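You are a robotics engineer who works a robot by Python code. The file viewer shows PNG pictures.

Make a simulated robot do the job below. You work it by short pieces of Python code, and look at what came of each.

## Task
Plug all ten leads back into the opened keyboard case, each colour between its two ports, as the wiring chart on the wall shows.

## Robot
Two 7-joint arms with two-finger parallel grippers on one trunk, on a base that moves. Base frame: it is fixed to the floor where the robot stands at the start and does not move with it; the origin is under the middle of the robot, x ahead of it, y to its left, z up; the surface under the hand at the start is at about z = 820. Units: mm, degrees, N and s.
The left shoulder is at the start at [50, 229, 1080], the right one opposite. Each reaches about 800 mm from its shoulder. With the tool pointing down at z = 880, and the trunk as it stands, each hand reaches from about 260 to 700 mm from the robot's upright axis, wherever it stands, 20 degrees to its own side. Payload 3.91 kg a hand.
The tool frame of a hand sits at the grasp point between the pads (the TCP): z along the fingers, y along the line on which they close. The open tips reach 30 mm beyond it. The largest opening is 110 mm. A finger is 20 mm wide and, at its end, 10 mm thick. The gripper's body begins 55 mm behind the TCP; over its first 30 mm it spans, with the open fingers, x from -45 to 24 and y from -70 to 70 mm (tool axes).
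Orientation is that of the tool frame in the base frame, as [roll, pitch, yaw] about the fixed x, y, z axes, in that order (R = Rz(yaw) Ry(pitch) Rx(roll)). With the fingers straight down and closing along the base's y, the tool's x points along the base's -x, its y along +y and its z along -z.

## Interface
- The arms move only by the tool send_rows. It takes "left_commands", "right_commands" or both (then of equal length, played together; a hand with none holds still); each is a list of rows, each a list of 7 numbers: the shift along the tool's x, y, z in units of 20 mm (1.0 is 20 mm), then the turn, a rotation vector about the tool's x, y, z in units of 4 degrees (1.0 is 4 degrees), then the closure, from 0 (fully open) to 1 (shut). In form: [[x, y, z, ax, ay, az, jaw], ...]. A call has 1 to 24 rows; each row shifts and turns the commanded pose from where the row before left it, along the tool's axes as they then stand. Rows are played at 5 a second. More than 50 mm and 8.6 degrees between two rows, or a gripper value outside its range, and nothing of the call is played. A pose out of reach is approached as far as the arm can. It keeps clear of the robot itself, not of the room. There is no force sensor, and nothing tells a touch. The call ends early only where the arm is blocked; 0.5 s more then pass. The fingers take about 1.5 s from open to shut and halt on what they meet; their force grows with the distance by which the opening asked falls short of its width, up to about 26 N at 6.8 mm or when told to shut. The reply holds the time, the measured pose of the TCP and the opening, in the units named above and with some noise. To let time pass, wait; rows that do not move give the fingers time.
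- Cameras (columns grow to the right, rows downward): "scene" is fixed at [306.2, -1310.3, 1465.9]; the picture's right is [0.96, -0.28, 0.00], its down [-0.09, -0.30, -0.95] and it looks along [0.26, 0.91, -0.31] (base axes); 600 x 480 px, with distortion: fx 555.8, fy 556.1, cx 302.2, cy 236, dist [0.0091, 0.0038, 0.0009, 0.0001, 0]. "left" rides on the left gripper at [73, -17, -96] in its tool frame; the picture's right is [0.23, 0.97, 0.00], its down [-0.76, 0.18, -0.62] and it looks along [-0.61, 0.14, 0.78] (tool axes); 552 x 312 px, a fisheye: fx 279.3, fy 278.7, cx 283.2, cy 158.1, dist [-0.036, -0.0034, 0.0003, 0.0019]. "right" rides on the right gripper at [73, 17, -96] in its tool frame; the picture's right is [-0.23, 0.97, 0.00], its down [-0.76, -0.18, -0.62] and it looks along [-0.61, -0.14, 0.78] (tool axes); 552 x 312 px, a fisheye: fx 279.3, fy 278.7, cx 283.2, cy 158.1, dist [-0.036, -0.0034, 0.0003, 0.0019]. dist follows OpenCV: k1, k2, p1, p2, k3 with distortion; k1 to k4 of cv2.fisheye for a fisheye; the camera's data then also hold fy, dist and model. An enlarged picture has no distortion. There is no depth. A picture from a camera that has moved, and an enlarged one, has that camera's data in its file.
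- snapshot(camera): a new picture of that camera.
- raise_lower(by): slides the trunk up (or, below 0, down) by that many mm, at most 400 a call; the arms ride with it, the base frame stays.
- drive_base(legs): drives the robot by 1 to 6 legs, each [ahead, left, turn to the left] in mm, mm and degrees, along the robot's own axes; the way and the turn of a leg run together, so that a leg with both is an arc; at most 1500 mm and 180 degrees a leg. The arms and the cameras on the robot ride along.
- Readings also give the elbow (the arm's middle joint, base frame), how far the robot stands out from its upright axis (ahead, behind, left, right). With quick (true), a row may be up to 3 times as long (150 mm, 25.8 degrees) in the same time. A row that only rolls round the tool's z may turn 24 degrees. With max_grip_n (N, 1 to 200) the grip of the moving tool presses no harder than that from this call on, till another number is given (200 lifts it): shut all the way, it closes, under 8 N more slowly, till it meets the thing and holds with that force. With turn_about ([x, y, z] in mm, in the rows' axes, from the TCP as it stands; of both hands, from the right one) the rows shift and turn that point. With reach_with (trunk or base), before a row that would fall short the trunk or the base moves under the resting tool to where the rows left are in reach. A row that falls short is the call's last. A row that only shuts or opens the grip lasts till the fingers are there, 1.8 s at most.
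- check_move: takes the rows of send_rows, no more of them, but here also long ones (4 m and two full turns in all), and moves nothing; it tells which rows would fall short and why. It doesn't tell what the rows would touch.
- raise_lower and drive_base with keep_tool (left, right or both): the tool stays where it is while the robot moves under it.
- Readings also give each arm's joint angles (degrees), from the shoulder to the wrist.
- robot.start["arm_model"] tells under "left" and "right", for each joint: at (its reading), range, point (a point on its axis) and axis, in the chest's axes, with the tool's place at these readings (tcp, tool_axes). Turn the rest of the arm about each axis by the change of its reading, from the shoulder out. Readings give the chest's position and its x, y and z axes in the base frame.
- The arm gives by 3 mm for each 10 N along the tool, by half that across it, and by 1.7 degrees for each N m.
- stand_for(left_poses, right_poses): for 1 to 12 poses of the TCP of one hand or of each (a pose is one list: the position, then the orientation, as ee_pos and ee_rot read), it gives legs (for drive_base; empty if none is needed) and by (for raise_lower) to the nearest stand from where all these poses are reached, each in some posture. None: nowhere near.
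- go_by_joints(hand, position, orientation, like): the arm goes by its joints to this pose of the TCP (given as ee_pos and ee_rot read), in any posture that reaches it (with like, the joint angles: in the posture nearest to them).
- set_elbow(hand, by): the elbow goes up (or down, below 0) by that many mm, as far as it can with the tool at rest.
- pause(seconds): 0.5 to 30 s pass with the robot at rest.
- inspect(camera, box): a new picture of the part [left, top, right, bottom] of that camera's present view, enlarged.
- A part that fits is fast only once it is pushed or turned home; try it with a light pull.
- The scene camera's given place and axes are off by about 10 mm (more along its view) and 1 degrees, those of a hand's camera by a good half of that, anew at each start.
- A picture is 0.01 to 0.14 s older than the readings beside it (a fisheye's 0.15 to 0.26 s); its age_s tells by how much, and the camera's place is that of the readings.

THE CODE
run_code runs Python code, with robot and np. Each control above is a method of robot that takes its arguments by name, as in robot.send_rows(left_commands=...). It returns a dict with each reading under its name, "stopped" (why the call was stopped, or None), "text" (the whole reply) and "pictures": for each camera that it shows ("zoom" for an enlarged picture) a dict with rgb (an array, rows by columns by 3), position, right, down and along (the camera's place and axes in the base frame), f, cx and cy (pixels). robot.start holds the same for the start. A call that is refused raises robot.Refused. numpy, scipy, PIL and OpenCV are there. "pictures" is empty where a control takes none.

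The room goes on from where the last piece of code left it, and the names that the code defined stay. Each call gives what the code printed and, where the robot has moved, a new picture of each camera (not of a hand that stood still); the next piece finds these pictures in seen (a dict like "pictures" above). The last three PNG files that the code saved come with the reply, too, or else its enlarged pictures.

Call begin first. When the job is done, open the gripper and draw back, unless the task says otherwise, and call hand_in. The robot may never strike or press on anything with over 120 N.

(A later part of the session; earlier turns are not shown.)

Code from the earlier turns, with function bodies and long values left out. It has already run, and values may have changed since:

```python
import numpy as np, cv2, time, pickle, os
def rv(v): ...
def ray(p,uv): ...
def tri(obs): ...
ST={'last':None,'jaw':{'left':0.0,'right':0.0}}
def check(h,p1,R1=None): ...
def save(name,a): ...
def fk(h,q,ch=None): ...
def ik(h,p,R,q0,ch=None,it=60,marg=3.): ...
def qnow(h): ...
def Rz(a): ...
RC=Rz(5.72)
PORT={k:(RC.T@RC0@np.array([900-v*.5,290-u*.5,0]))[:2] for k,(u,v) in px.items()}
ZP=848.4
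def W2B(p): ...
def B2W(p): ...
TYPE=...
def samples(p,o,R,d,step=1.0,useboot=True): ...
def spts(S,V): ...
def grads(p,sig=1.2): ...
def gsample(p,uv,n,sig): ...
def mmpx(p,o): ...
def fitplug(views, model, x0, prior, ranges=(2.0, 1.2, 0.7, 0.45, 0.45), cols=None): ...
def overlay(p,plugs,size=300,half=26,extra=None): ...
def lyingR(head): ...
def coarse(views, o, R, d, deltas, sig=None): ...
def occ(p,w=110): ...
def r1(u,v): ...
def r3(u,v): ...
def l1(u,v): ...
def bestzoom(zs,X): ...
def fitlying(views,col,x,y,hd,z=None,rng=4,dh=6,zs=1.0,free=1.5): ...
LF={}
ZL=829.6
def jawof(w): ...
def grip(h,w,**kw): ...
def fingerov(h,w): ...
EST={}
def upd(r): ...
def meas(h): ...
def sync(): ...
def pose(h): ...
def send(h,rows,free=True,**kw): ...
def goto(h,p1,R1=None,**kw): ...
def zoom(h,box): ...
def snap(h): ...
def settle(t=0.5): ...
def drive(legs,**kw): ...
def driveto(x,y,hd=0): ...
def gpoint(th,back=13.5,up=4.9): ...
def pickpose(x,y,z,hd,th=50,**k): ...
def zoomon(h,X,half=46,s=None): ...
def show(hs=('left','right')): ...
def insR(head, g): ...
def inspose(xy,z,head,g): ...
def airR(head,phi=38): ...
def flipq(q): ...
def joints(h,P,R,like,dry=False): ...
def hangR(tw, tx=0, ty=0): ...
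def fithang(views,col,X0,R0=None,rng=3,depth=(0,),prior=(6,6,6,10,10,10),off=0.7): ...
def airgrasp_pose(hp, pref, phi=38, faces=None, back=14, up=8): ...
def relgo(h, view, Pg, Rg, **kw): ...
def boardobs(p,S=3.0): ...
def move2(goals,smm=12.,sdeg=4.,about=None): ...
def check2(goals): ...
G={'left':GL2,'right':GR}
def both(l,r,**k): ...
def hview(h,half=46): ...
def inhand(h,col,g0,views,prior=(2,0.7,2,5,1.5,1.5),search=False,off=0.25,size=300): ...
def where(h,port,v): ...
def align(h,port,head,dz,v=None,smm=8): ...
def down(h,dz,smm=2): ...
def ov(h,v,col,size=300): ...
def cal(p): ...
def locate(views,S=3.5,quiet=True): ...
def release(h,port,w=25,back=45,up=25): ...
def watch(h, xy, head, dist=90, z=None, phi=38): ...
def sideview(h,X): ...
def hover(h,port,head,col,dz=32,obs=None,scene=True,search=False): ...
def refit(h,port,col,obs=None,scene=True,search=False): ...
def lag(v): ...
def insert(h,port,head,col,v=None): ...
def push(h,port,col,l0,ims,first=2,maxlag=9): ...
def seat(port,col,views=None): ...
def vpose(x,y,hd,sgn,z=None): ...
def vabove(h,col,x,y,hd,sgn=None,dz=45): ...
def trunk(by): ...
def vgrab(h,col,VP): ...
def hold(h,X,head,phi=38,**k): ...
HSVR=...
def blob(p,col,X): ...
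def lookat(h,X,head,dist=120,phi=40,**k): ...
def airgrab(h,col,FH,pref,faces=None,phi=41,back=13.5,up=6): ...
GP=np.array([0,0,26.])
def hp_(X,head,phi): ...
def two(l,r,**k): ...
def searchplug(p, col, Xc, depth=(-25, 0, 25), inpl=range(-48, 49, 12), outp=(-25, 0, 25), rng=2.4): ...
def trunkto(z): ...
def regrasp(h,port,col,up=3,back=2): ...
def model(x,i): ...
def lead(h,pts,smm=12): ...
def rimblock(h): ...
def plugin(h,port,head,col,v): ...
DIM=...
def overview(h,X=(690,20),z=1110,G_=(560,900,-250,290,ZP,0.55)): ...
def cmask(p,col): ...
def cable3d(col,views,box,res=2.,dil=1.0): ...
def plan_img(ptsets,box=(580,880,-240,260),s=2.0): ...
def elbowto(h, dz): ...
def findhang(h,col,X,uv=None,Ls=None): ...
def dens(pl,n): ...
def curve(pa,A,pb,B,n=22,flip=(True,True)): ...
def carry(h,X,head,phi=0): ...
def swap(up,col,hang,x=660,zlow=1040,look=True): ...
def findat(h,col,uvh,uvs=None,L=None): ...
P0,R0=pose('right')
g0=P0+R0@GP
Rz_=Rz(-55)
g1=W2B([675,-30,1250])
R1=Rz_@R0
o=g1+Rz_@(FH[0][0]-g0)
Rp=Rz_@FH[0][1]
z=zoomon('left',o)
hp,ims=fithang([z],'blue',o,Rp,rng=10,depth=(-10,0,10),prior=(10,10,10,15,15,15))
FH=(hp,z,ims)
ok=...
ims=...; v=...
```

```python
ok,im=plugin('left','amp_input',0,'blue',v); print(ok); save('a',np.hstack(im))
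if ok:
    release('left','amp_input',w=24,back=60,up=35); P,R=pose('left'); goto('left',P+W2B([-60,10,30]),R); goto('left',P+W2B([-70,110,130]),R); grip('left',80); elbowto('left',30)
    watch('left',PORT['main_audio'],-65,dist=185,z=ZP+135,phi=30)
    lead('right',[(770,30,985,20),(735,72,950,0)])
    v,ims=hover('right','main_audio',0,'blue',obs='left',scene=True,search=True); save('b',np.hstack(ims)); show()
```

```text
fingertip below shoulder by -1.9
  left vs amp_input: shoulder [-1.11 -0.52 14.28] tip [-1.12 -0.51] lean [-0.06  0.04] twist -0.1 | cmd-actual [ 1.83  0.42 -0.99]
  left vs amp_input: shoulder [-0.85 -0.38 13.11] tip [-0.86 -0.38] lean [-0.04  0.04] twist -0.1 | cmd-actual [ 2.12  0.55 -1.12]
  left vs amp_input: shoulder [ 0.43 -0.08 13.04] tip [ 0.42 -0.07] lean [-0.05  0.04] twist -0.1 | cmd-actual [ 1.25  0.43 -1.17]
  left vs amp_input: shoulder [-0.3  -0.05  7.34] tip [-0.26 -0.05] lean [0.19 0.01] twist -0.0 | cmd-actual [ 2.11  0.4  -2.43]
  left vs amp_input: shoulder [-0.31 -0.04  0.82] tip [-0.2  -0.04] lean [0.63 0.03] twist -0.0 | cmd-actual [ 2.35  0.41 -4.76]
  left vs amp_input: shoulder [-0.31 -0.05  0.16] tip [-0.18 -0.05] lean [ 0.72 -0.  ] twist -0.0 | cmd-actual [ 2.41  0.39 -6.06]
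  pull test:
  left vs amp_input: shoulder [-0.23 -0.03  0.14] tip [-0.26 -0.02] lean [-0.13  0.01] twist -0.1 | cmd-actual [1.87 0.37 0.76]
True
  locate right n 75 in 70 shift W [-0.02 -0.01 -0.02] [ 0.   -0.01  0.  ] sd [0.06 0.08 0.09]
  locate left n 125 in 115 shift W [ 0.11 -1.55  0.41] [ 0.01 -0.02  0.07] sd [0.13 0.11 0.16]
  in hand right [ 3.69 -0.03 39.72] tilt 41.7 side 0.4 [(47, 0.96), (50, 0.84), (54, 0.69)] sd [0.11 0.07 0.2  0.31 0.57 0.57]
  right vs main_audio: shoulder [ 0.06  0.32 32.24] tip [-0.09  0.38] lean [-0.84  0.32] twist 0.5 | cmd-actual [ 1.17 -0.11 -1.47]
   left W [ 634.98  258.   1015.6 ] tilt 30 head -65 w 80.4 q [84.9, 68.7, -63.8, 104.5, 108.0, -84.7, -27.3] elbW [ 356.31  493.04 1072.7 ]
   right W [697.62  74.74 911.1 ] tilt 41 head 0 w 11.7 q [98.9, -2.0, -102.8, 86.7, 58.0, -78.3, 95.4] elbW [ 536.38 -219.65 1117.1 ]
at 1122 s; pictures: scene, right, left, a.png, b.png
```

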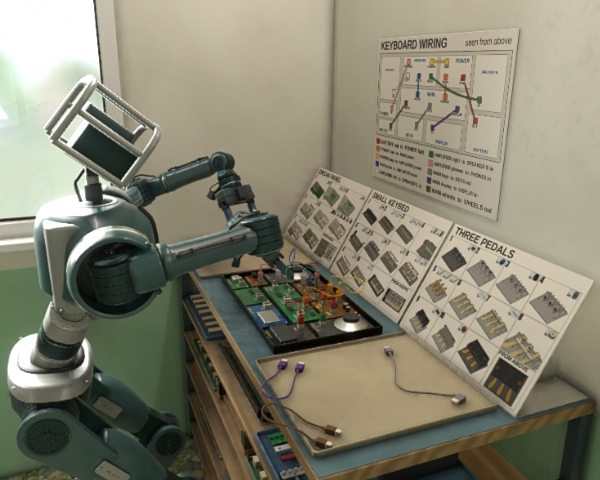

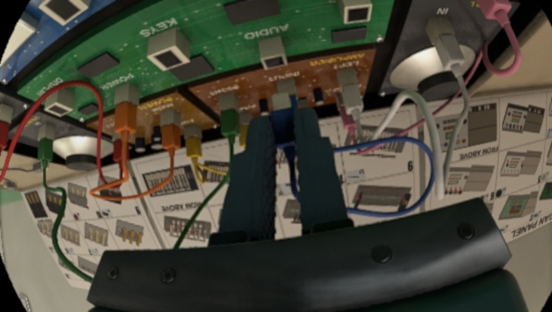

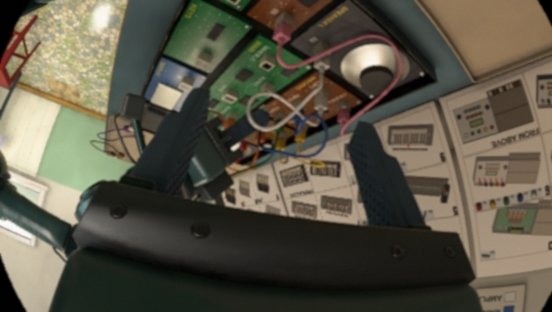

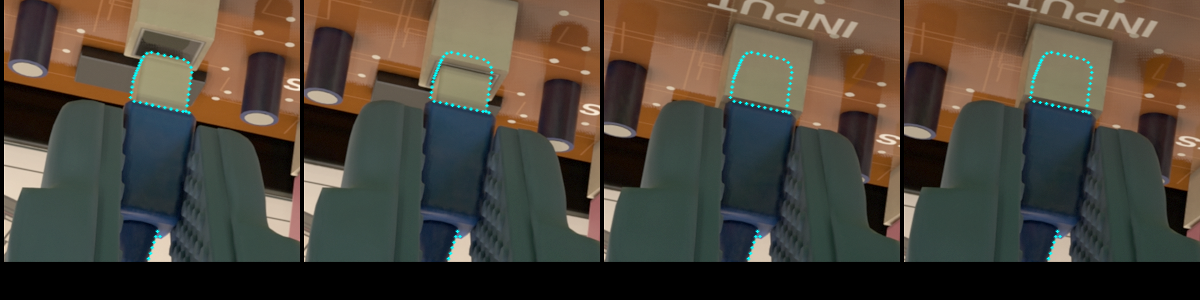

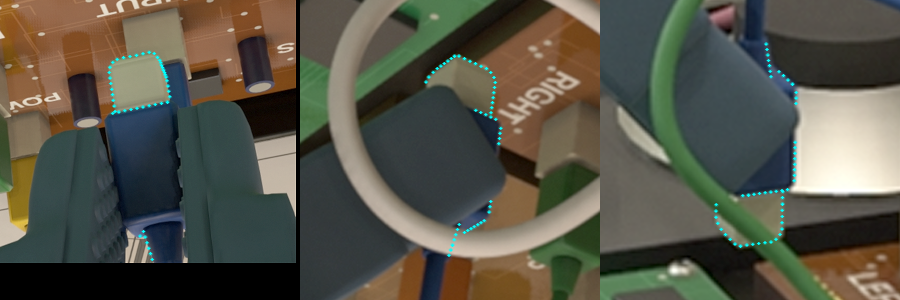

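```python
ok,im=plugin('right','main_audio',0,'blue',v); print(ok); save('a',np.hstack(im))
if ok:
    release('right','main_audio',w=24,back=50,up=30); P,R=pose('right'); goto('right',P+W2B([-45,0,30]),R); goto('right',P+W2B([-50,-20,150]),R)
    hold('right',[600,-420,1050],90,10); elbowto('right',50); settle()
    save('b',zoomon('scene',W2B([720,30,890]),half=70)['rgb'])
    x=LF['brown',0]; VP=vabove('right','brown',x[0],x[1],x[3],sgn=1)
    if VP: save('c',overlay(VP[2],[(W2B(VP[1][:3]),lyingR(VP[1][3]),DIM['sq'])],300,half=35))
```

```text
fingertip below shoulder by -4.5
  right vs main_audio: shoulder [ 0.74  0.11 15.37] tip [0.75 0.09] lean [ 0.06 -0.11] twist 0.1 | cmd-actual [ 0.55 -0.26 -2.82]
  right vs main_audio: shoulder [ 0.33 -0.9  12.28] tip [ 0.33 -0.92] lean [ 0.03 -0.11] twist 0.1 | cmd-actual [ 0.59  0.68 -2.09]
  right vs main_audio: shoulder [ 0.06  0.38 12.86] tip [0.07 0.36] lean [ 0.05 -0.11] twist -0.4 | cmd-actual [ 0.7  -0.36 -1.93]
  right vs main_audio: shoulder [-0.36  0.1   7.76] tip [-0.31  0.09] lean [ 0.3 -0.1] twist -0.4 | cmd-actual [ 1.27 -0.09 -3.58]
  right vs main_audio: shoulder [-0.39  0.05  1.6 ] tip [-0.26  0.08] lean [0.73 0.19] twist -0.5 | cmd-actual [ 1.53  0.1  -6.25]
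  right vs main_audio: shoulder [-0.35  0.05  0.21] tip [-0.21  0.08] lean [0.79 0.2 ] twist -0.5 | cmd-actual [ 1.53  0.1  -6.83]
  pull test:
  right vs main_audio: shoulder [-0.27  0.04  0.21] tip [-0.31  0.06] lean [-0.22  0.11] twist -0.4 | cmd-actual [ 0.89  0.11 -0.15]
True
  sgn 1 turn 41 every row is in reach
  lying [ 568.34 -543.16  830.26  -49.53    1.05   -0.38] [(123, 0.98)]
   right W [ 563.21 -535.7   898.3 ] tilt 0 head 40 w 29.8 q [84.5, 88.0, -82.2, 95.9, 90.2, -92.2, -121.4] elbW [ 263.9  -558.99 1077.1 ]
at 1148 s; pictures: scene, right, a.png, b.png, c.png
```

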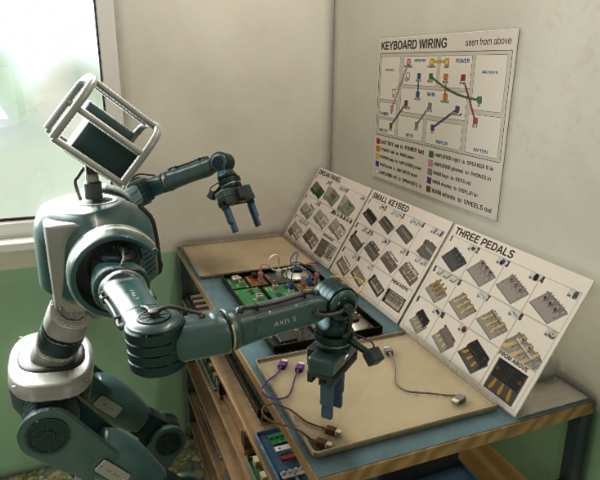

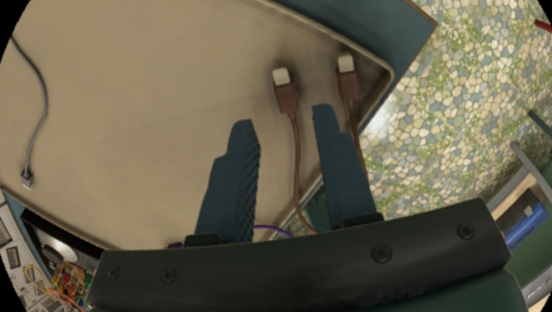

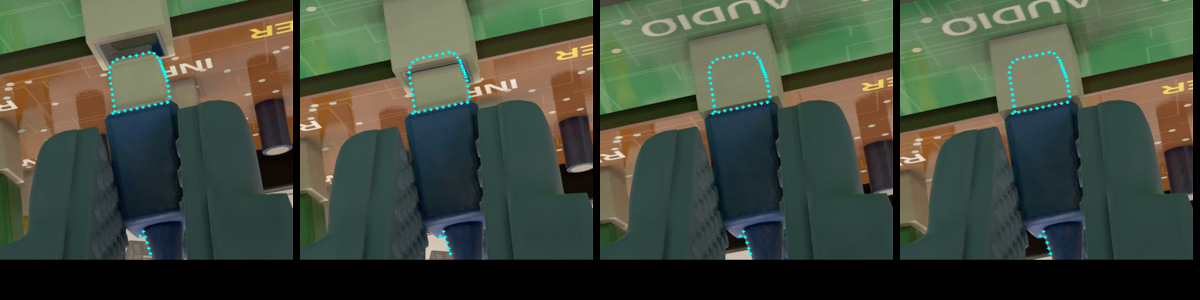

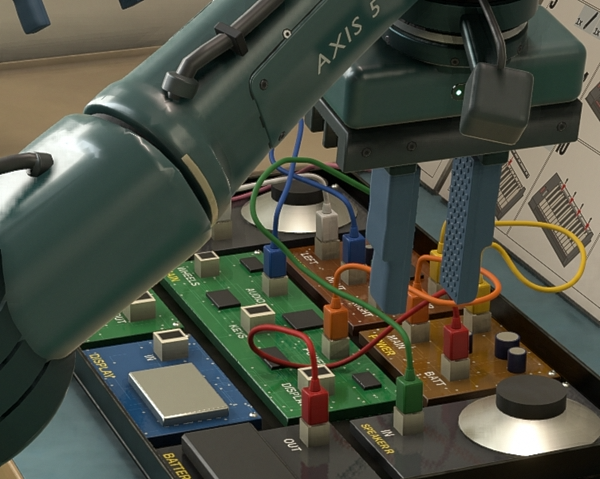

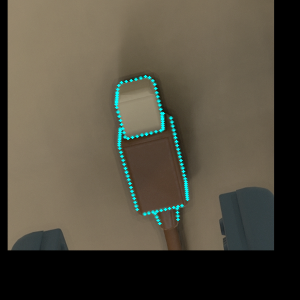

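```python
vgrab('right','brown',VP)
P,R=pose('right'); goto('right',P+W2B([50,20,90]),R,smm=9); trunkto(1260)
hold('right',[630,-480,1200],100,35,smm=8); hold('right',[650,-330,1330],75,55,smm=8); hold('right',[650,-50,1330],72,55,smm=9)
grip('left',80); X=[668,-8,1060]; lookat('left',X,-50,dist=125); settle(5); show()
HSVR['brown']=((6,28),(.42,.8))
FH=findhang('left','brown',W2B(X))
if FH: save('a',np.hstack(FH[2])); print(RC.T@FH[0][1])
```

```text
lying [ 567.93 -544.02  829.51  -49.48    0.5    -0.17] [(121, 0.98)]
  width 11.7
  chest z 1259.7 None
   left W [ 574.21  103.89 1105.3 ] tilt 40 head -50 w 80.4 q [72.0, 62.3, -72.7, 135.8, 69.3, -59.8, 25.2] elbW [ 381.86  475.21 1219.2 ]
   right W [ 640.96  -70.53 1345.1 ] tilt 55 head 72 w 11.7 q [114.5, 46.1, -85.7, 102.8, 123.4, -53.1, -12.9] elbW [ 441.3  -455.45 1356.9 ]
  hang [ 654.68    0.4  1085.33] axis [ 0.01 -0.03 -1.  ] twist 60.8 [(111, 0.95)] sd [0.73 0.63 0.17 0.63 0.74 0.85]
[[ 0.49  0.87  0.01]
 [ 0.87 -0.49 -0.03]
 [-0.02  0.02 -1.  ]]
at 1181 s; pictures: scene, right, left, a.png
```

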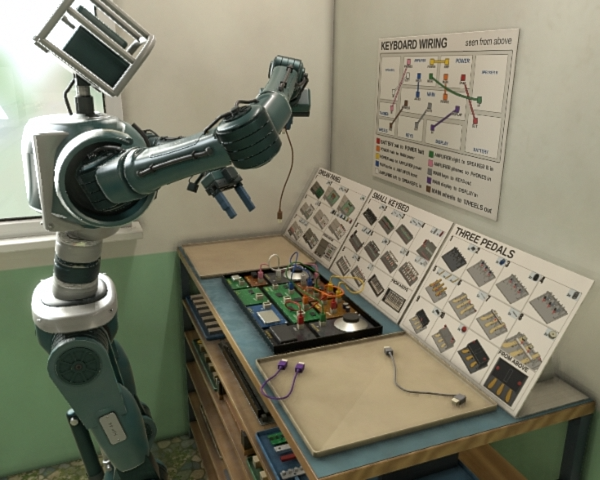

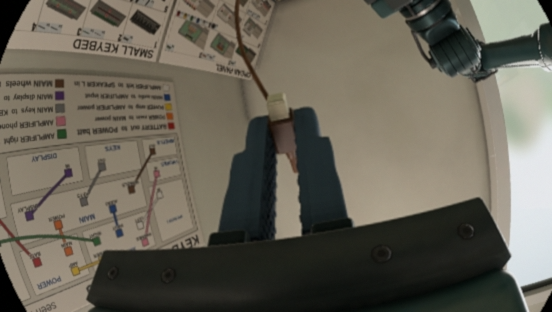

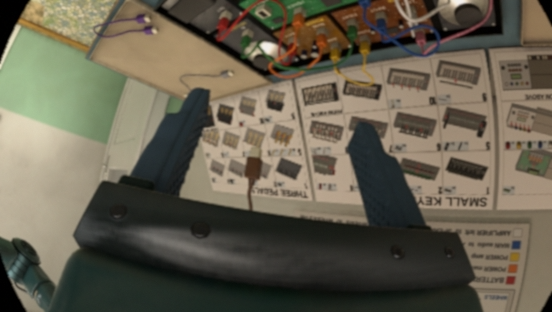

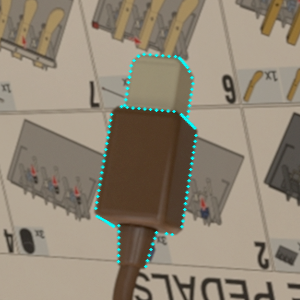

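```python
ok,ims=airgrab('left','brown',FH,-40,back=15.5); print(ok)
if ok:
    FH=swap('left','brown',245,zlow=1085); show()
    if FH: ims+=FH[2]; print(RC.T@FH[0][1])
save('a',np.hstack(ims))
```

```text
heading -29 faces 1
  hang [ 652.67   -0.59 1085.13] axis [-0.01 -0.01 -1.  ] twist 64.0 [(109, 0.94)] sd [0.99 0.35 0.27 0.55 1.24 0.54]
  hang [ 652.84   -0.86 1085.07] axis [-0.01 -0.01 -1.  ] twist 63.6 [(102, 0.93)] sd [0.77 0.28 0.21 0.48 1.16 0.82]
  hang [ 656.44   -2.77 1084.42] axis [ 0.   -0.02 -1.  ] twist 62.9 [(110, 0.95)] sd [0.53 0.14 0.23 0.3  0.83 0.58]
  rest along 1.8 side 0.7 up 0.7 turn [ 0.41 -1.18  0.39]
  hang [ 655.87   -1.9  1084.08] axis [ 0.   -0.02 -1.  ] twist 63.0 [(111, 0.96)] sd [0.55 0.15 0.24 0.31 0.85 0.57]
  rest along 1.0 side 0.5 up -0.4 turn [ 0.19 -0.39 -0.13]
  width 11.8
  in hand left [ 4.35  0.28 38.49] tilt 40.7 side 0.3 [(48, 0.98)] sd [0.42 0.14 0.92 0.99 0.69 0.68]
True
  hang [723.96  -6.29 896.97] axis [ 0.03  0.01 -1.  ] twist 45.8 [(106, 0.44)] sd [1.54 1.93 1.95 1.35 0.98 1.48]
  hang [666.63 -51.06 952.  ] axis [-0.89  0.14 -0.44] twist 72.2 [(117, 0.4)] sd [0.49 0.65 0.62 2.02 0.88 1.54]
  hang [725.05  -5.31 895.83] axis [ 0.01 -0.01 -1.  ] twist 44.4 [(107, 0.48)] sd [2.07 2.52 2.6  1.54 1.04 0.89]
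   left W [ 653.63   58.95 1287.4 ] tilt 45 head -70 w 11.8 q [91.0, 42.5, -60.4, 102.4, 104.0, -74.6, -7.4] elbW [ 465.75  405.7  1272.2 ]
   right W [ 591.63 -115.54 1099.7 ] tilt 40 head 62 w 79.8 q [105.0, 55.9, -109.9, 127.9, 83.3, -39.6, 13.2] elbW [ 417.04 -495.03 1298.5 ]
[[ 0.7   0.72  0.03]
 [ 0.72 -0.7   0.01]
 [ 0.03  0.01 -1.  ]]
at 1203 s; pictures: scene, right, left, a.png
```

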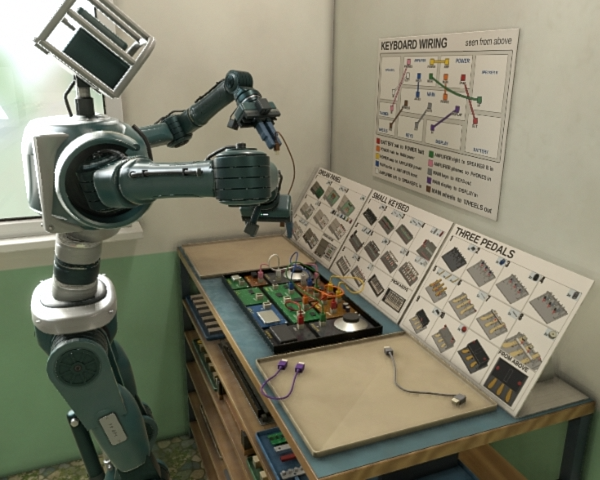

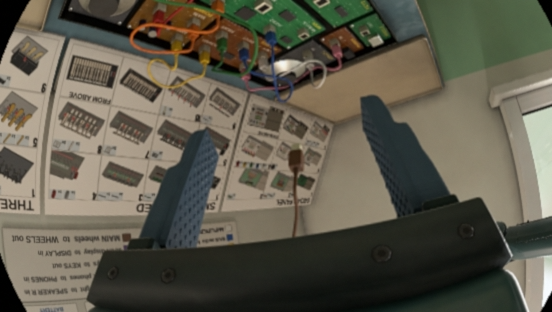

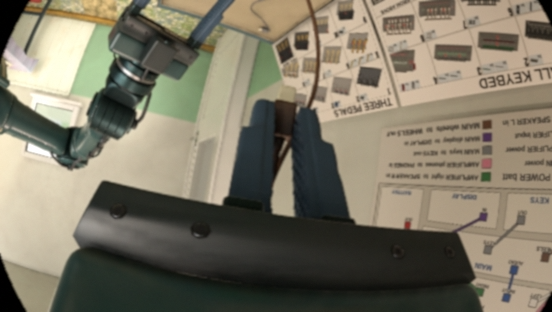

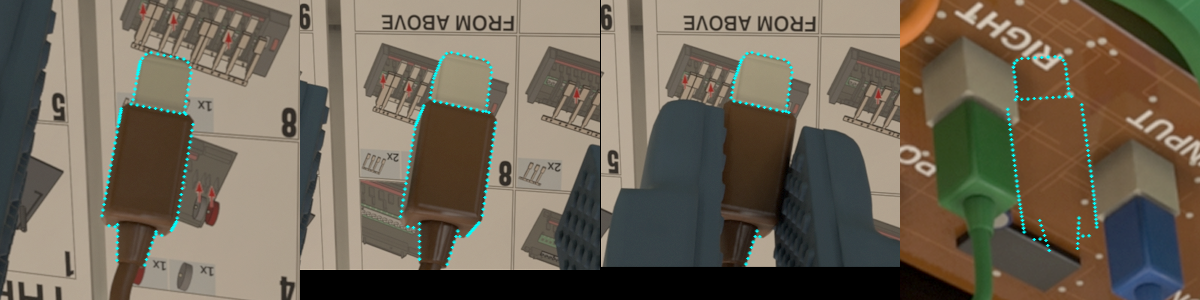

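```python
def findat(h,col,uvh,uvs=None,Ls=(275,240,310)):
    s=cal(snap(h))
    if uvs is not None:
        X,e=tri([(s,uvh),(cal(snap('scene')),uvs)]); print('  tri',B2W(X),e); Ls=[np.linalg.norm(X-s['position'])]
    best=None; z=zoomon(h,s['position']+ray(s,uvh)[0]*Ls[0],s=s)
    for L in Ls:
        Xc=s['position']+ray(s,uvh)[0]*L; hp,ims=searchplug(z,col,Xc,depth=(-14,0,14),outp=(-40,-20,0,20,40),rng=3.6)
        x,q,sd=fitplug([z],lambda x,i:(hp[0]+x[:3],rv(x[3:6])@hp[1],DIM[TYPE[col]]),np.zeros(6),[1]*6,ranges=(.45,))
        if best is None or q[0][1]>best[0]: best=(q[0][1],hp,ims)
        if best[0]>0.8: break
    print(RC.T@best[1][1]); return best[1],z,best[2]
FH=findat('right','brown',[295,158]); save('a',np.hstack(FH[2]))
```

```text
hang [ 671.1    16.8  1060.15] axis [ 0.11  0.46 -0.88] twist 69.0 [(110, 0.93)] sd [0.63 1.23 0.35 0.83 0.49 0.77]
[[ 0.32  0.94  0.11]
 [ 0.83 -0.33  0.46]
 [ 0.47 -0.06 -0.88]]
at 1203 s; pictures: a.png
```

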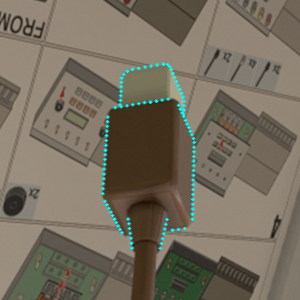

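```python
ok,ims=airgrab('right','brown',FH,70,back=15.5); print(ok); save('a',np.hstack(ims))
ok=ok and both((650,150,1230,-70),(660,30,1110,50),smm=12) and both((630,250,1200,-70),(640,110,1160,5),smm=12)
if ok:
    trunkto(1075); elbowto('left',20); elbowto('right',50)
    ok=both((600,265,970,-65),(625,118,900,0),smm=12) and both((625,268,955,-62),(687.25,122.2,ZP+30,0),smm=8)
if ok:
    settle(); v,ims=refit('right','main_wheels','brown',obs='left',scene=False,search=True); save('b',np.hstack(ims)); show()
```

```text
heading 69 faces 0
  hang [ 668.97   14.35 1060.31] axis [ 0.13  0.48 -0.87] twist 67.1 [(111, 0.96)] sd [0.25 0.75 0.19 1.13 0.43 0.47]
  hang [ 668.6    13.22 1060.06] axis [ 0.14  0.48 -0.87] twist 67.2 [(106, 0.93)] sd [0.27 0.71 0.17 1.21 0.56 0.8 ]
  hang [ 669.08   14.19 1060.29] axis [ 0.13  0.48 -0.87] twist 67.2 [(111, 0.98)] sd [0.25 0.74 0.19 1.11 0.45 0.47]
  hang [ 669.48   15.37 1059.82] axis [ 0.13  0.47 -0.87] twist 62.8 [(110, 0.91)] sd [0.28 0.72 0.11 1.19 0.48 0.59]
  rest along 2.0 side -0.4 up -0.5 turn [ 2.83 -0.22  2.68]
  hang [ 671.96   19.12 1060.49] axis [ 0.11  0.45 -0.89] twist 59.9 [(109, 0.83)] sd [0.35 0.75 0.14 1.38 0.63 0.68]
  rest along 2.8 side -0.3 up -0.1 turn [1.31 2.11 2.52]
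  width 11.8
  in hand right [ 3.58 -0.72 40.58] tilt 42.6 side -0.2 [(47, 0.89)] sd [0.55 0.17 1.19 1.36 0.91 0.85]
True
right hand would fall short: row 1, 2, 3, 4, 5, 6, 9, 10, 11, 12 (row 1: joint 3, 5 at its end (1 is at the shoulder); short by 8.0 mm and 4.0 degrees; another posture of the arm reaches the last pose; with reach_with the robot looks for a place from which the rows are in reach)
at 1216 s; pictures: scene, right, left, a.png
```

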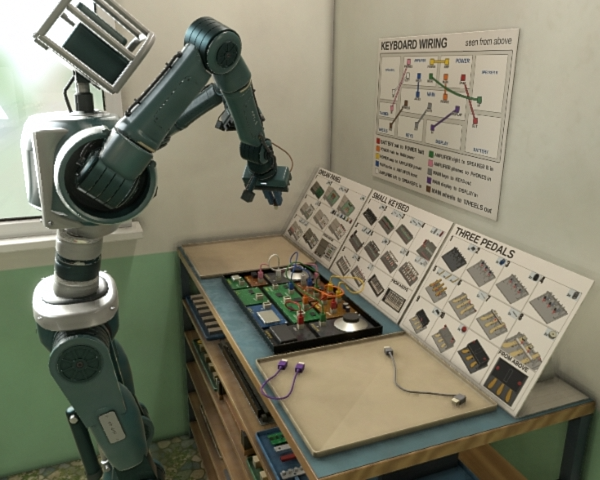

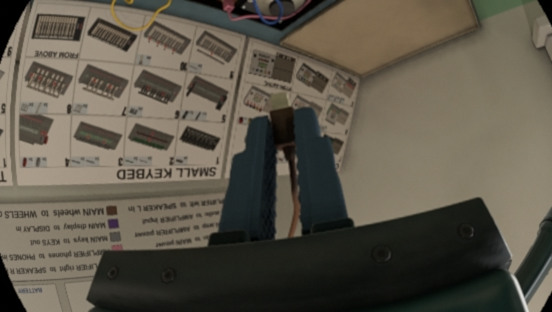

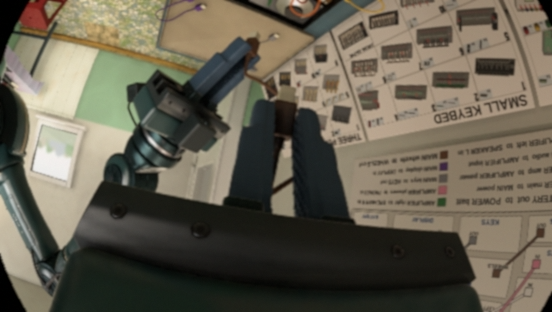

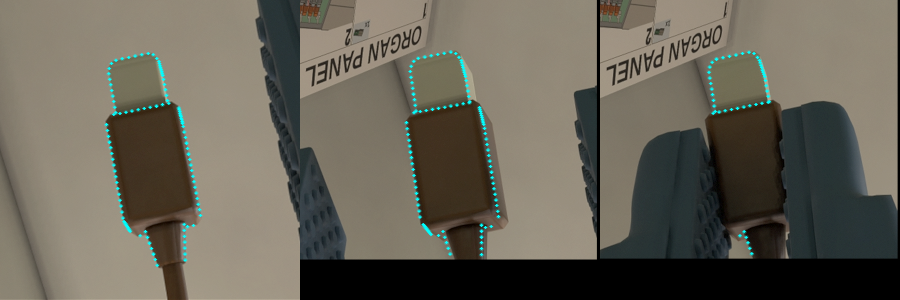

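```python
show(); print(ST['last']['text'])
P,R=meas('right')
for q0 in ([100,40,-95,110,80,-50,20],[100,40,-95,110,-100,50,-160]): print(ik('right',P,R,q0))
```

```text
left W [ 641.69  170.49 1262.9 ] tilt 41 head -72 w 11.8 q [83.2, 57.2, -54.5, 103.7, 110.1, -82.4, -21.6] elbW [ 409.9   460.14 1259.3 ]
   right W [ 644.56   11.52 1143.9 ] tilt 43 head 53 w 11.5 q [141.8, 2.6, -146.8, 112.6, 162.0, 2.7, -15.1] elbW [ 434.2  -252.43 1497.8 ]
time_s: 1216.2
left_ee_pos: [621.5, 233.6, 1262.9]
left_ee_rot: [-179.4, 40.5, 115.0]
left_grip_width: 11.8
left_joint angles: [83.2, 57.2, -54.5, 103.7, 110.1, -82.4, -21.6]
left_elbow: [362.0, 498.7, 1259.3]
right_ee_pos: [640.2, 75.7, 1143.9]
right_ee_rot: [179.4, 42.9, -122.3]
right_grip_width: 11.5
right_joint angles: [141.8, 2.6, -146.8, 112.6, 162.0, 2.7, -15.1]
right_elbow: [457.2, -207.9, 1497.8]
left joints allow a turn about the tool's z of: [150.0, -200.0]
right joints allow a turn about the tool's z of: [190.0, -150.0]
trunk travel left (down, up): [-484.0, 19.0]
robot x, y, heading: [179.7, -2.9, 6.1]
stands out: [512.0, 295.0, 553.0, 297.0]
chest position: [180.0, -3.9, 1267.5]
chest axes: [[0.9945, 0.1047, 0.0001], [-0.1047, 0.9945, -0.0002], [-0.0001, 0.0001, 1.0]]
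(array([ 98.08,  29.69, -96.03, 112.44,  69.55, -49.6 ,  40.88]), np.float64(0.11353757286598926), array([ 543.14, -333.03, 1304.74]))
(array([  98.08,   29.71,  -96.02,  112.46, -110.46,   49.6 , -139.11]), np.float64(0.11373162869053985), array([ 543.12, -333.1 , 1304.74]))
at 1216 s; pictures: none, as the robot has not moved
```

```python
qd=np.array([98.08,29.69,-96.03,112.44,69.55,-49.6,40.88]); qa=qnow('right'); P,R=meas('right'); Xl=meas('left')[0]+meas('left')[1]@G['left'][0]
for t in np.linspace(0,1,7):
    p,RR=fk('right',qa+(qd-qa)*t); x=p+RR@G['right'][0]; print(B2W(x),'dist to left plug %.0f'%np.linalg.norm(x-Xl))
```

```text
[ 659.74   30.87 1112.22] dist to left plug 168
[ 604.44   61.05 1090.69] dist to left plug 172
[ 568.75   74.7  1082.88] dist to left plug 184
[ 557.86   77.66 1082.6 ] dist to left plug 188
[ 572.04   73.02 1087.18] dist to left plug 180
[ 608.13   59.31 1096.67] dist to left plug 167
[ 660.05   31.11 1111.76] dist to left plug 169
at 1216 s; pictures: none, as the robot has not moved
```

```python
joints('right',P,R,qd); show(['right'])
ok=both((630,250,1200,-70),(640,110,1160,5),smm=12)
if ok:
    trunkto(1075); elbowto('left',20); elbowto('right',50)
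    ok=both((600,265,970,-65),(625,118,900,0),smm=12) and both((625,268,955,-62),(687.25,122.2,ZP+30,0),smm=8)
if ok:
    settle(); v,ims=refit('right','main_wheels','brown',obs='left',scene=False,search=True); save('b',np.hstack(ims)); show()
```

```text
joints [ 98.08  29.69 -96.03 112.44  69.55 -49.6   40.88] err 0.2 path box [ 513.97 -100.6  1092.69] [ 656.74   74.12 1149.27]
Traceback (most recent call last):
  File "code119", line 2, in <module>
    joints('right',P,R,qd); show(['right'])
    ~~~~~~^^^^^^^^^^^^^^^^
  File "code36", line 10, in joints
    r=upd(robot.go_by_joints(hand=h,position=[float(a) for a in P],orientation=[float(a) for a in rpy(R)],like=[float(a) for a in q])); EST[h]=meas(h)
          ~~~~~~~~~~~~~~~~~~^^^^^^^^^^^^^^^^^^^^^^^^^^^^^^^^^^^^^^^^^^^^^^^^^^^^^^^^^^^^^^^^^^^^^^^^^^^^^^^^^^^^^^^^^^^^^^^^^^^^^^^^^
Refused: it found no way there; nothing moved
at 1216 s; pictures: scene
```

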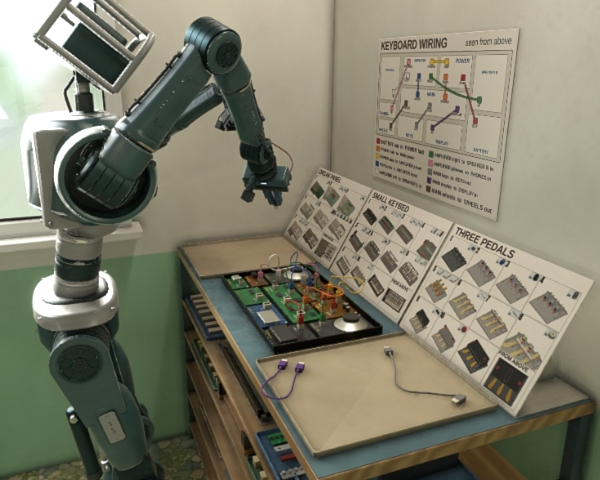

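```python
q1=qa.copy(); q1[5]=-22; q1[4]=155; p1,R1=fk('right',q1); p0,R0=fk('right',qa); p1=p1+(P-p0); x=p1+R1@G['right'][0]; print(B2W(x),np.linalg.norm(x-Xl),B2W(R1[:,2]))
c=check('right',p1,R1); print(c)
if 'every row' in c and np.linalg.norm(x-Xl)<215:
    goto('right',p1,R1,smm=8,sdeg=2.5); show(['right'])
    r=upd(robot.set_elbow(hand='right',by=-170)); EST['right']=meas('right'); show(['right']); print(r['stopped'])
```

```text
[ 596.94  -26.92 1063.68] 248.80337450999113 [ 0.14  0.3  -0.95]
every row is in reach
at 1216 s; pictures: scene
```

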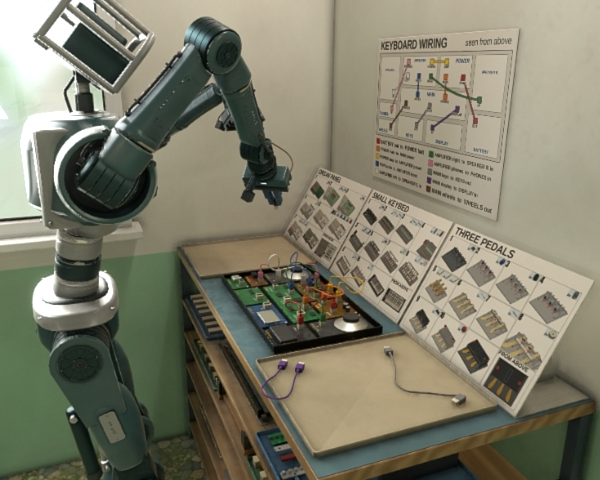

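```python
p1=W2B([650,5,1110])-R1@G['right'][0]; c=check('right',p1,R1); print(c)
if 'every row' in c:
    goto('right',p1,R1,smm=8,sdeg=2.5,about=G['right'][0]); show(['right'])
    r=upd(robot.set_elbow(hand='right',by=-190)); EST['right']=meas('right'); show(['right']); print(r['stopped'])
```

```text
every row is in reach
   right W [ 647.01   -5.11 1147.8 ] tilt 19 head 65 w 11.5 q [135.1, 6.4, -136.2, 95.9, 145.0, -39.7, -8.7] elbW [ 458.86 -270.18 1471.3 ]
   right W [ 648.77   -3.58 1148.1 ] tilt 19 head 65 w 11.5 q [92.8, 21.2, -81.9, 95.9, 90.0, -80.1, 15.0] elbW [ 525.45 -337.75 1280.4 ]
None
at 1222 s; pictures: scene, right
```

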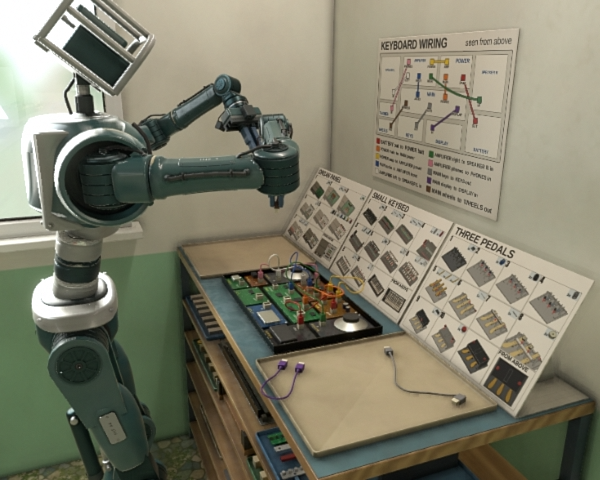

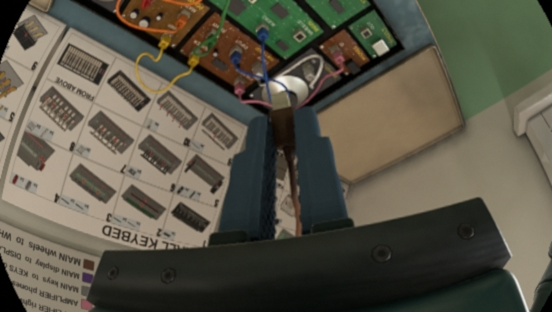

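```python
ok=both((630,250,1200,-70),(640,110,1160,5),smm=12)
if ok:
    trunkto(1075); elbowto('left',20); elbowto('right',40)
    ok=both((600,265,970,-65),(625,118,900,0),smm=12) and both((625,268,955,-62),(687.25,122.2,ZP+30,0),smm=8)
if ok:
    settle(); v,ims=refit('right','main_wheels','brown',obs='left',scene=False,search=True); save('b',np.hstack(ims)); show()
```

```text
chest z 1075.6 None
  locate right n 77 in 68 shift W [0.   0.01 0.  ] [-0.  0. -0.] sd [0.07 0.09 0.1 ]
  locate left n 118 in 114 shift W [ 1.1  -1.11  0.  ] [0.08 0.12 0.04] sd [0.13 0.1  0.16]
  in hand right [ 4.99 -0.17 37.94] tilt 41.2 side -0.0 [(46, 0.93), (37, 0.95)] sd [0.15 0.08 0.3  0.82 0.62 0.6 ]
  right vs main_wheels: shoulder [-3.54  1.9  32.35] tip [-3.24  1.95] lean [1.68 0.27] twist 0.9 | cmd-actual [ 0.45 -0.81 -1.02]
   left W [614.52 287.58 987.  ] tilt 41 head -63 w 11.8 q [82.3, 82.5, -72.2, 109.5, 117.2, -67.3, -39.0] elbW [ 285.68  515.29 1079.  ]
   right W [661.58 123.28 911.1 ] tilt 43 head 2 w 11.5 q [87.9, -8.8, -93.4, 84.7, 45.4, -88.8, 93.8] elbW [ 533.04 -179.72 1069.5 ]
at 1235 s; pictures: scene, right, left, b.png
```

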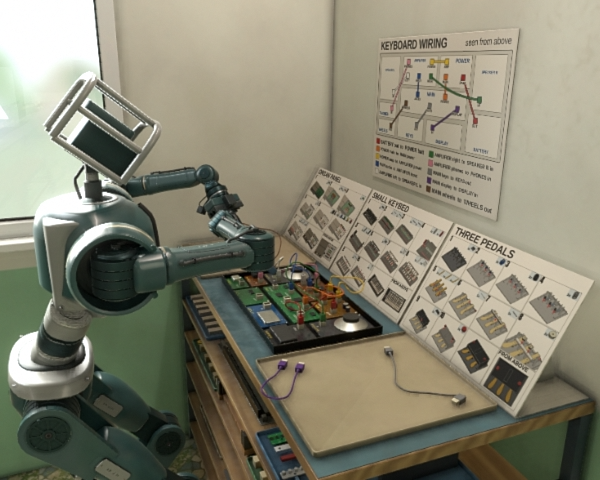

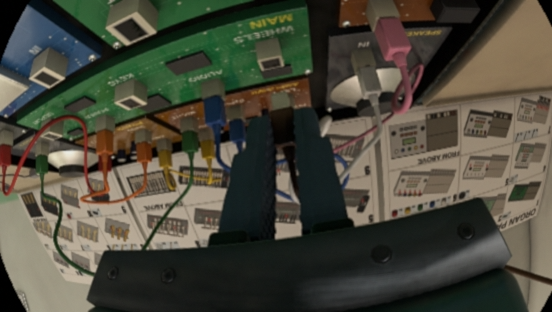

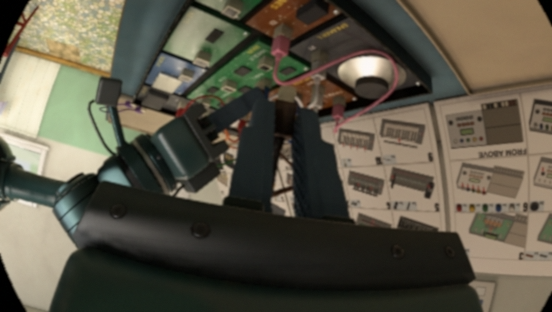

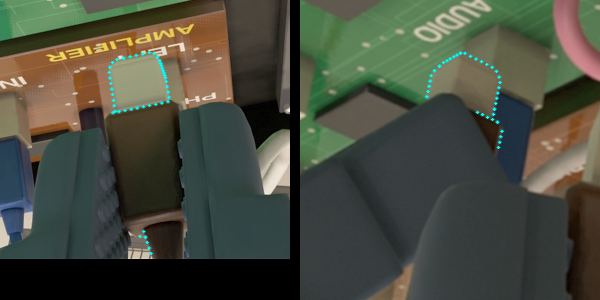

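```python
ok,im=plugin('right','main_wheels',0,'brown',v); print(ok); save('a',np.hstack(im))
if ok:
    release('right','main_wheels',w=24,back=50,up=25); P,R=pose('right'); goto('right',P+W2B([-20,-60,30]),R); goto('right',P+W2B([-20,-100,140]),R); grip('right',90)
    goto('right',W2B([590,70,1030]),airR(80,15))
    lead('left',[(610,265,915,-90)])
    v,ims=hover('left','wheels',-90,'brown',obs='right',scene=False,search=True); save('b',np.hstack(ims)); show()
```

```text
fingertip below shoulder by -2.7
  right vs main_wheels: shoulder [-1.57 -0.27 14.78] tip [-1.6 -0.3] lean [-0.12 -0.15] twist -0.1 | cmd-actual [ 1.29 -0.44 -1.85]
  right vs main_wheels: shoulder [-0.21 -0.84 13.51] tip [-0.22 -0.87] lean [-0.1  -0.14] twist -0.1 | cmd-actual [ 0.69  0.2  -2.4 ]
  right vs main_wheels: shoulder [ 0.12  0.14 12.47] tip [0.13 0.2 ] lean [0.05 0.32] twist -0.1 | cmd-actual [ 0.52 -0.16 -1.85]
  right vs main_wheels: shoulder [-0.1  -0.13  7.55] tip [-0.05 -0.08] lean [0.29 0.31] twist -0.1 | cmd-actual [ 0.88  0.11 -3.31]
  right vs main_wheels: shoulder [-0.1  -0.1   1.98] tip [-0.01 -0.06] lean [0.49 0.22] twist -0.2 | cmd-actual [ 0.98 -0.01 -6.67]
  right vs main_wheels: shoulder [-0.06 -0.08  0.28] tip [ 0.02 -0.04] lean [0.44 0.21] twist -0.2 | cmd-actual [ 0.92 -0.04 -6.99]
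  pull test:
  right vs main_wheels: shoulder [ 0.01 -0.13  0.27] tip [-0.06 -0.07] lean [-0.41  0.33] twist -0.0 | cmd-actual [0.37 0.15 0.04]
True
  locate left n 68 in 58 shift W [-0.    0.01  0.02] [0. 0. 0.] sd [0.09 0.08 0.11]
  locate right n 112 in 108 shift W [ 1.35 -0.09  0.2 ] [ 0.07 -0.02  0.05] sd [0.15 0.16 0.15]
  in hand left [ 3.89  0.37 39.51] tilt 40.8 side -0.3 [(48, 0.94), (85, 0.79)] sd [0.14 0.07 0.24 0.6  0.45 0.46]
  left vs wheels: shoulder [ 0.47 -2.26 32.96] tip [ 0.38 -2.24] lean [-0.5   0.13] twist 0.1 | cmd-actual [-0.46  1.05 -1.38]
   left W [604.07 209.34 912.6 ] tilt 41 head -92 w 11.8 q [72.5, 69.0, -73.0, 105.9, 119.2, -70.4, -61.1] elbW [ 352.9   492.08 1047.2 ]
   right W [ 588.33   69.21 1029.5 ] tilt 15 head 79 w 89.9 q [97.8, 6.4, -74.8, 89.4, 96.2, -91.1, 5.3] elbW [ 537.19 -265.76 1126.  ]
at 1261 s; pictures: scene, right, left, a.png, b.png
```

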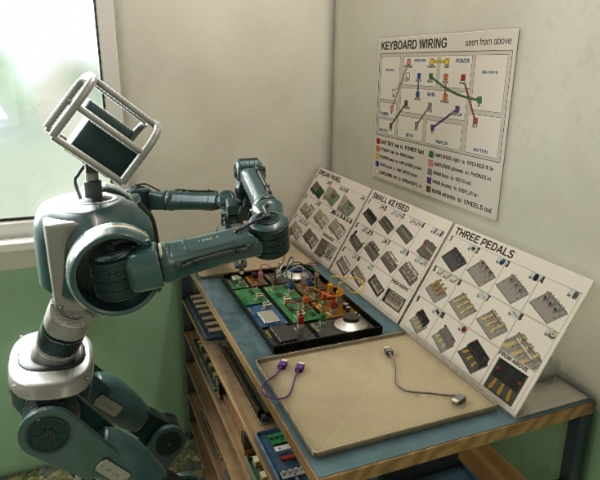

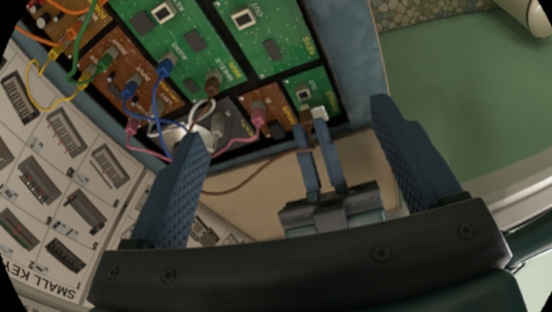

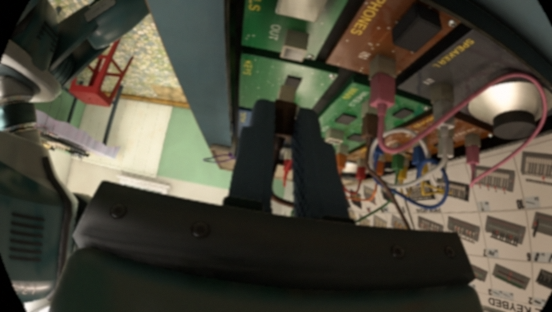

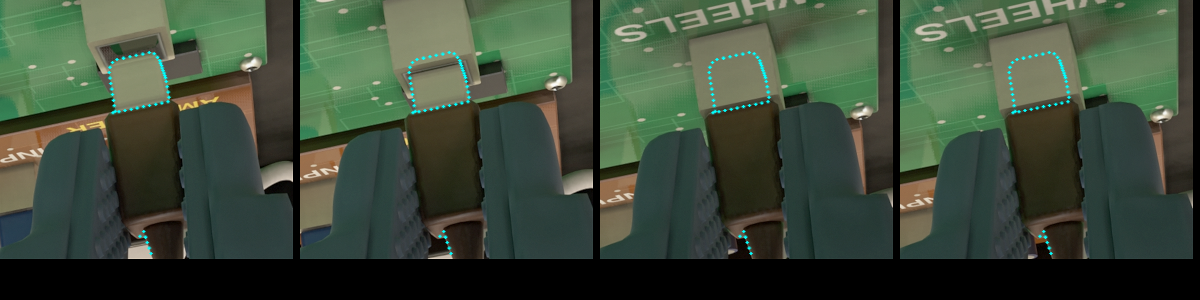

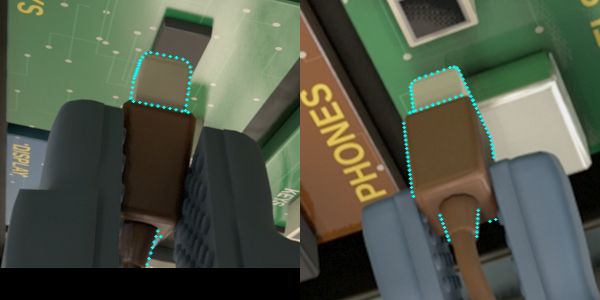

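```python
ok,im=plugin('left','wheels',-90,'brown',v); print(ok); save('a',np.hstack(im))
if ok:
    release('left','wheels',w=24,back=50,up=35); P,R=pose('left'); goto('left',P+W2B([-15,50,50]),R); goto('left',P+W2B([-15,50,190]),R)
    goto('right',W2B([590,-170,1060]),airR(55,12)); grip('left',100); goto('left',W2B([580,130,1060]),airR(-35,12)); settle()
    Xc=W2B([675,10,870]); vs=[zoomon('left',Xc,half=100),zoomon('right',Xc,half=100)]
    save('b',np.hstack([v['rgb'][::-1,::-1] for v in vs])); show()
```

```text
fingertip below shoulder by -4.4
  left vs wheels: shoulder [ 0.11 -0.34 13.1 ] tip [ 0.09 -0.31] lean [-0.13  0.18] twist 0.1 | cmd-actual [-0.51  1.14 -0.56]
  left vs wheels: shoulder [ 0.32 -0.2   8.18] tip [ 0.29 -0.22] lean [-0.19 -0.12] twist 0.1 | cmd-actual [-0.76  0.83 -2.62]
  left vs wheels: shoulder [ 0.31 -0.25  2.1 ] tip [ 0.3  -0.31] lean [-0.02 -0.33] twist 0.1 | cmd-actual [-0.65  0.77 -5.46]
  left vs wheels: shoulder [ 0.31 -0.24  0.11] tip [ 0.31 -0.3 ] lean [-0.   -0.33] twist 0.1 | cmd-actual [-0.64  0.75 -5.46]
  pull test:
  left vs wheels: shoulder [ 0.36 -0.31  0.15] tip [ 0.29 -0.21] lean [-0.4   0.55] twist -0.0 | cmd-actual [-0.95  1.32  1.25]
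True
  !! left None [] off [-0.72  1.1   4.72]
  !! left None [] off [-1.32 -0.7  -4.78]
   left W [ 581.74  129.87 1061.3 ] tilt 12 head -35 w 100.3 q [102.5, 45.0, -71.5, 113.9, 102.4, -101.1, 36.5] elbW [ 452.61  415.96 1135.4 ]
   right W [ 588.73 -168.62 1061.9 ] tilt 12 head 54 w 89.9 q [98.6, 44.5, -67.4, 110.8, 103.6, -102.5, 15.4] elbW [ 462.77 -452.88 1120.6 ]
at 1283 s; pictures: scene, right, left, a.png, b.png
```

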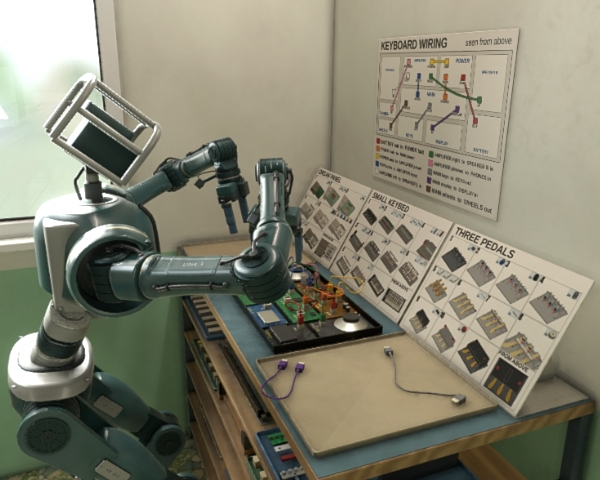

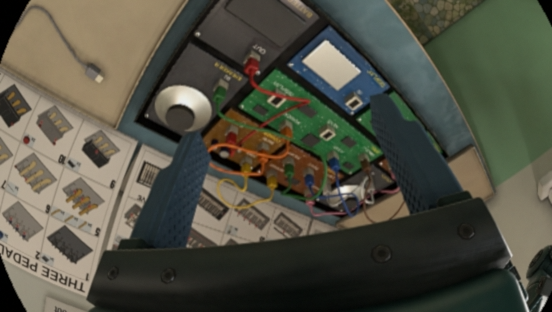

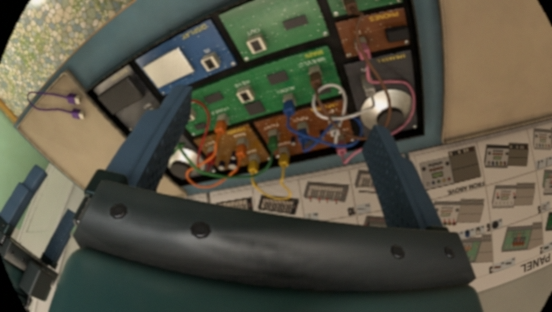

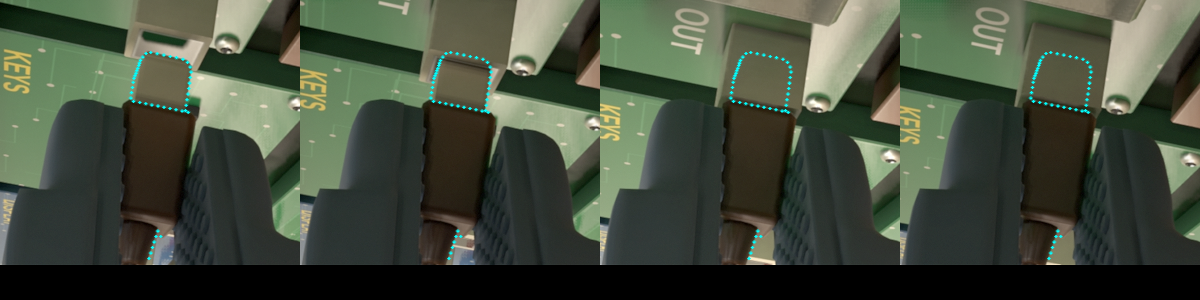

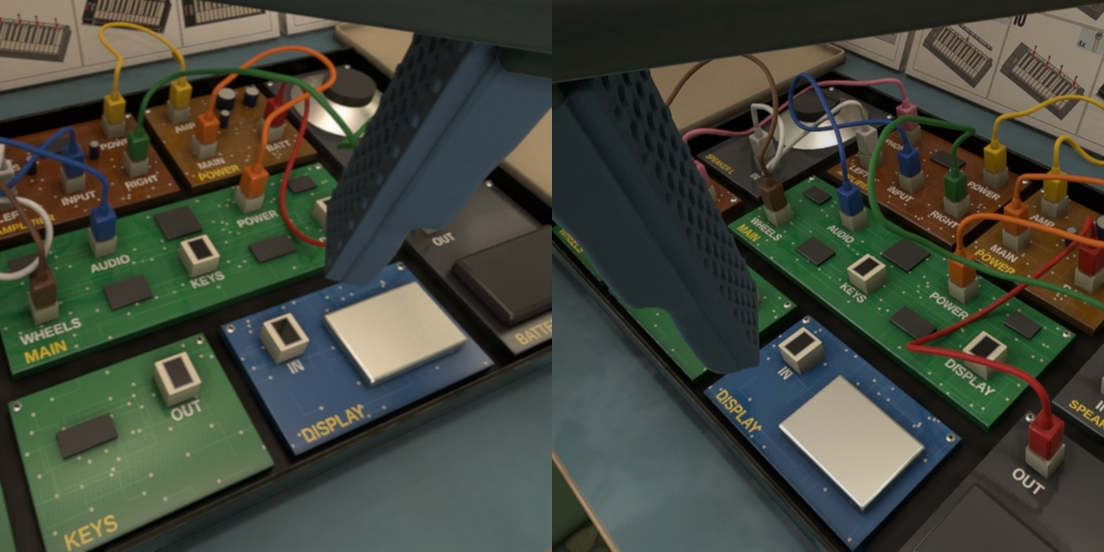

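```python
goto('left',W2B([600,200,1110]),airR(-50,25)); goto('right',W2B([660,-330,1080]),airR(40,10)); driveto(183,-110,0); elbowto('right',30); show()
x=LF['grey',0]; P,R=pickpose(x[0],x[1],ZL,x[3],back=15)
for q0 in ([100,40,-95,60,110,-70,150],[100,40,-95,60,110,-70,-150]): print(ik('right',P,R,q0))
```

```text
base W [ 186.57 -110.95] hd 0.6 stopped None
   left W [ 606.22  111.43 1109.3 ] tilt 25 head -51 w 100.3 q [101.0, 58.9, -63.3, 109.4, 106.9, -96.5, 6.2] elbW [ 402.38  375.97 1122.8 ]
   right W [ 666.07 -422.89 1080.4 ] tilt 10 head 40 w 89.9 q [96.6, 54.8, -63.5, 90.0, 94.9, -111.8, -2.1] elbW [ 426.72 -579.01 1103.6 ]
(array([ 75.23,  41.14, -81.6 ,  53.42, 131.08, -64.58, 101.82]), np.float64(0.05109001319468948), array([ 524.93, -477.07, 1016.8 ]))
(array([  98.49,   34.71, -136.51,   53.43,    1.72,   56.47,  -99.24]), np.float64(0.020891649889343028), array([ 545.14, -451.03, 1101.23]))
at 1288 s; pictures: scene, right, left
```

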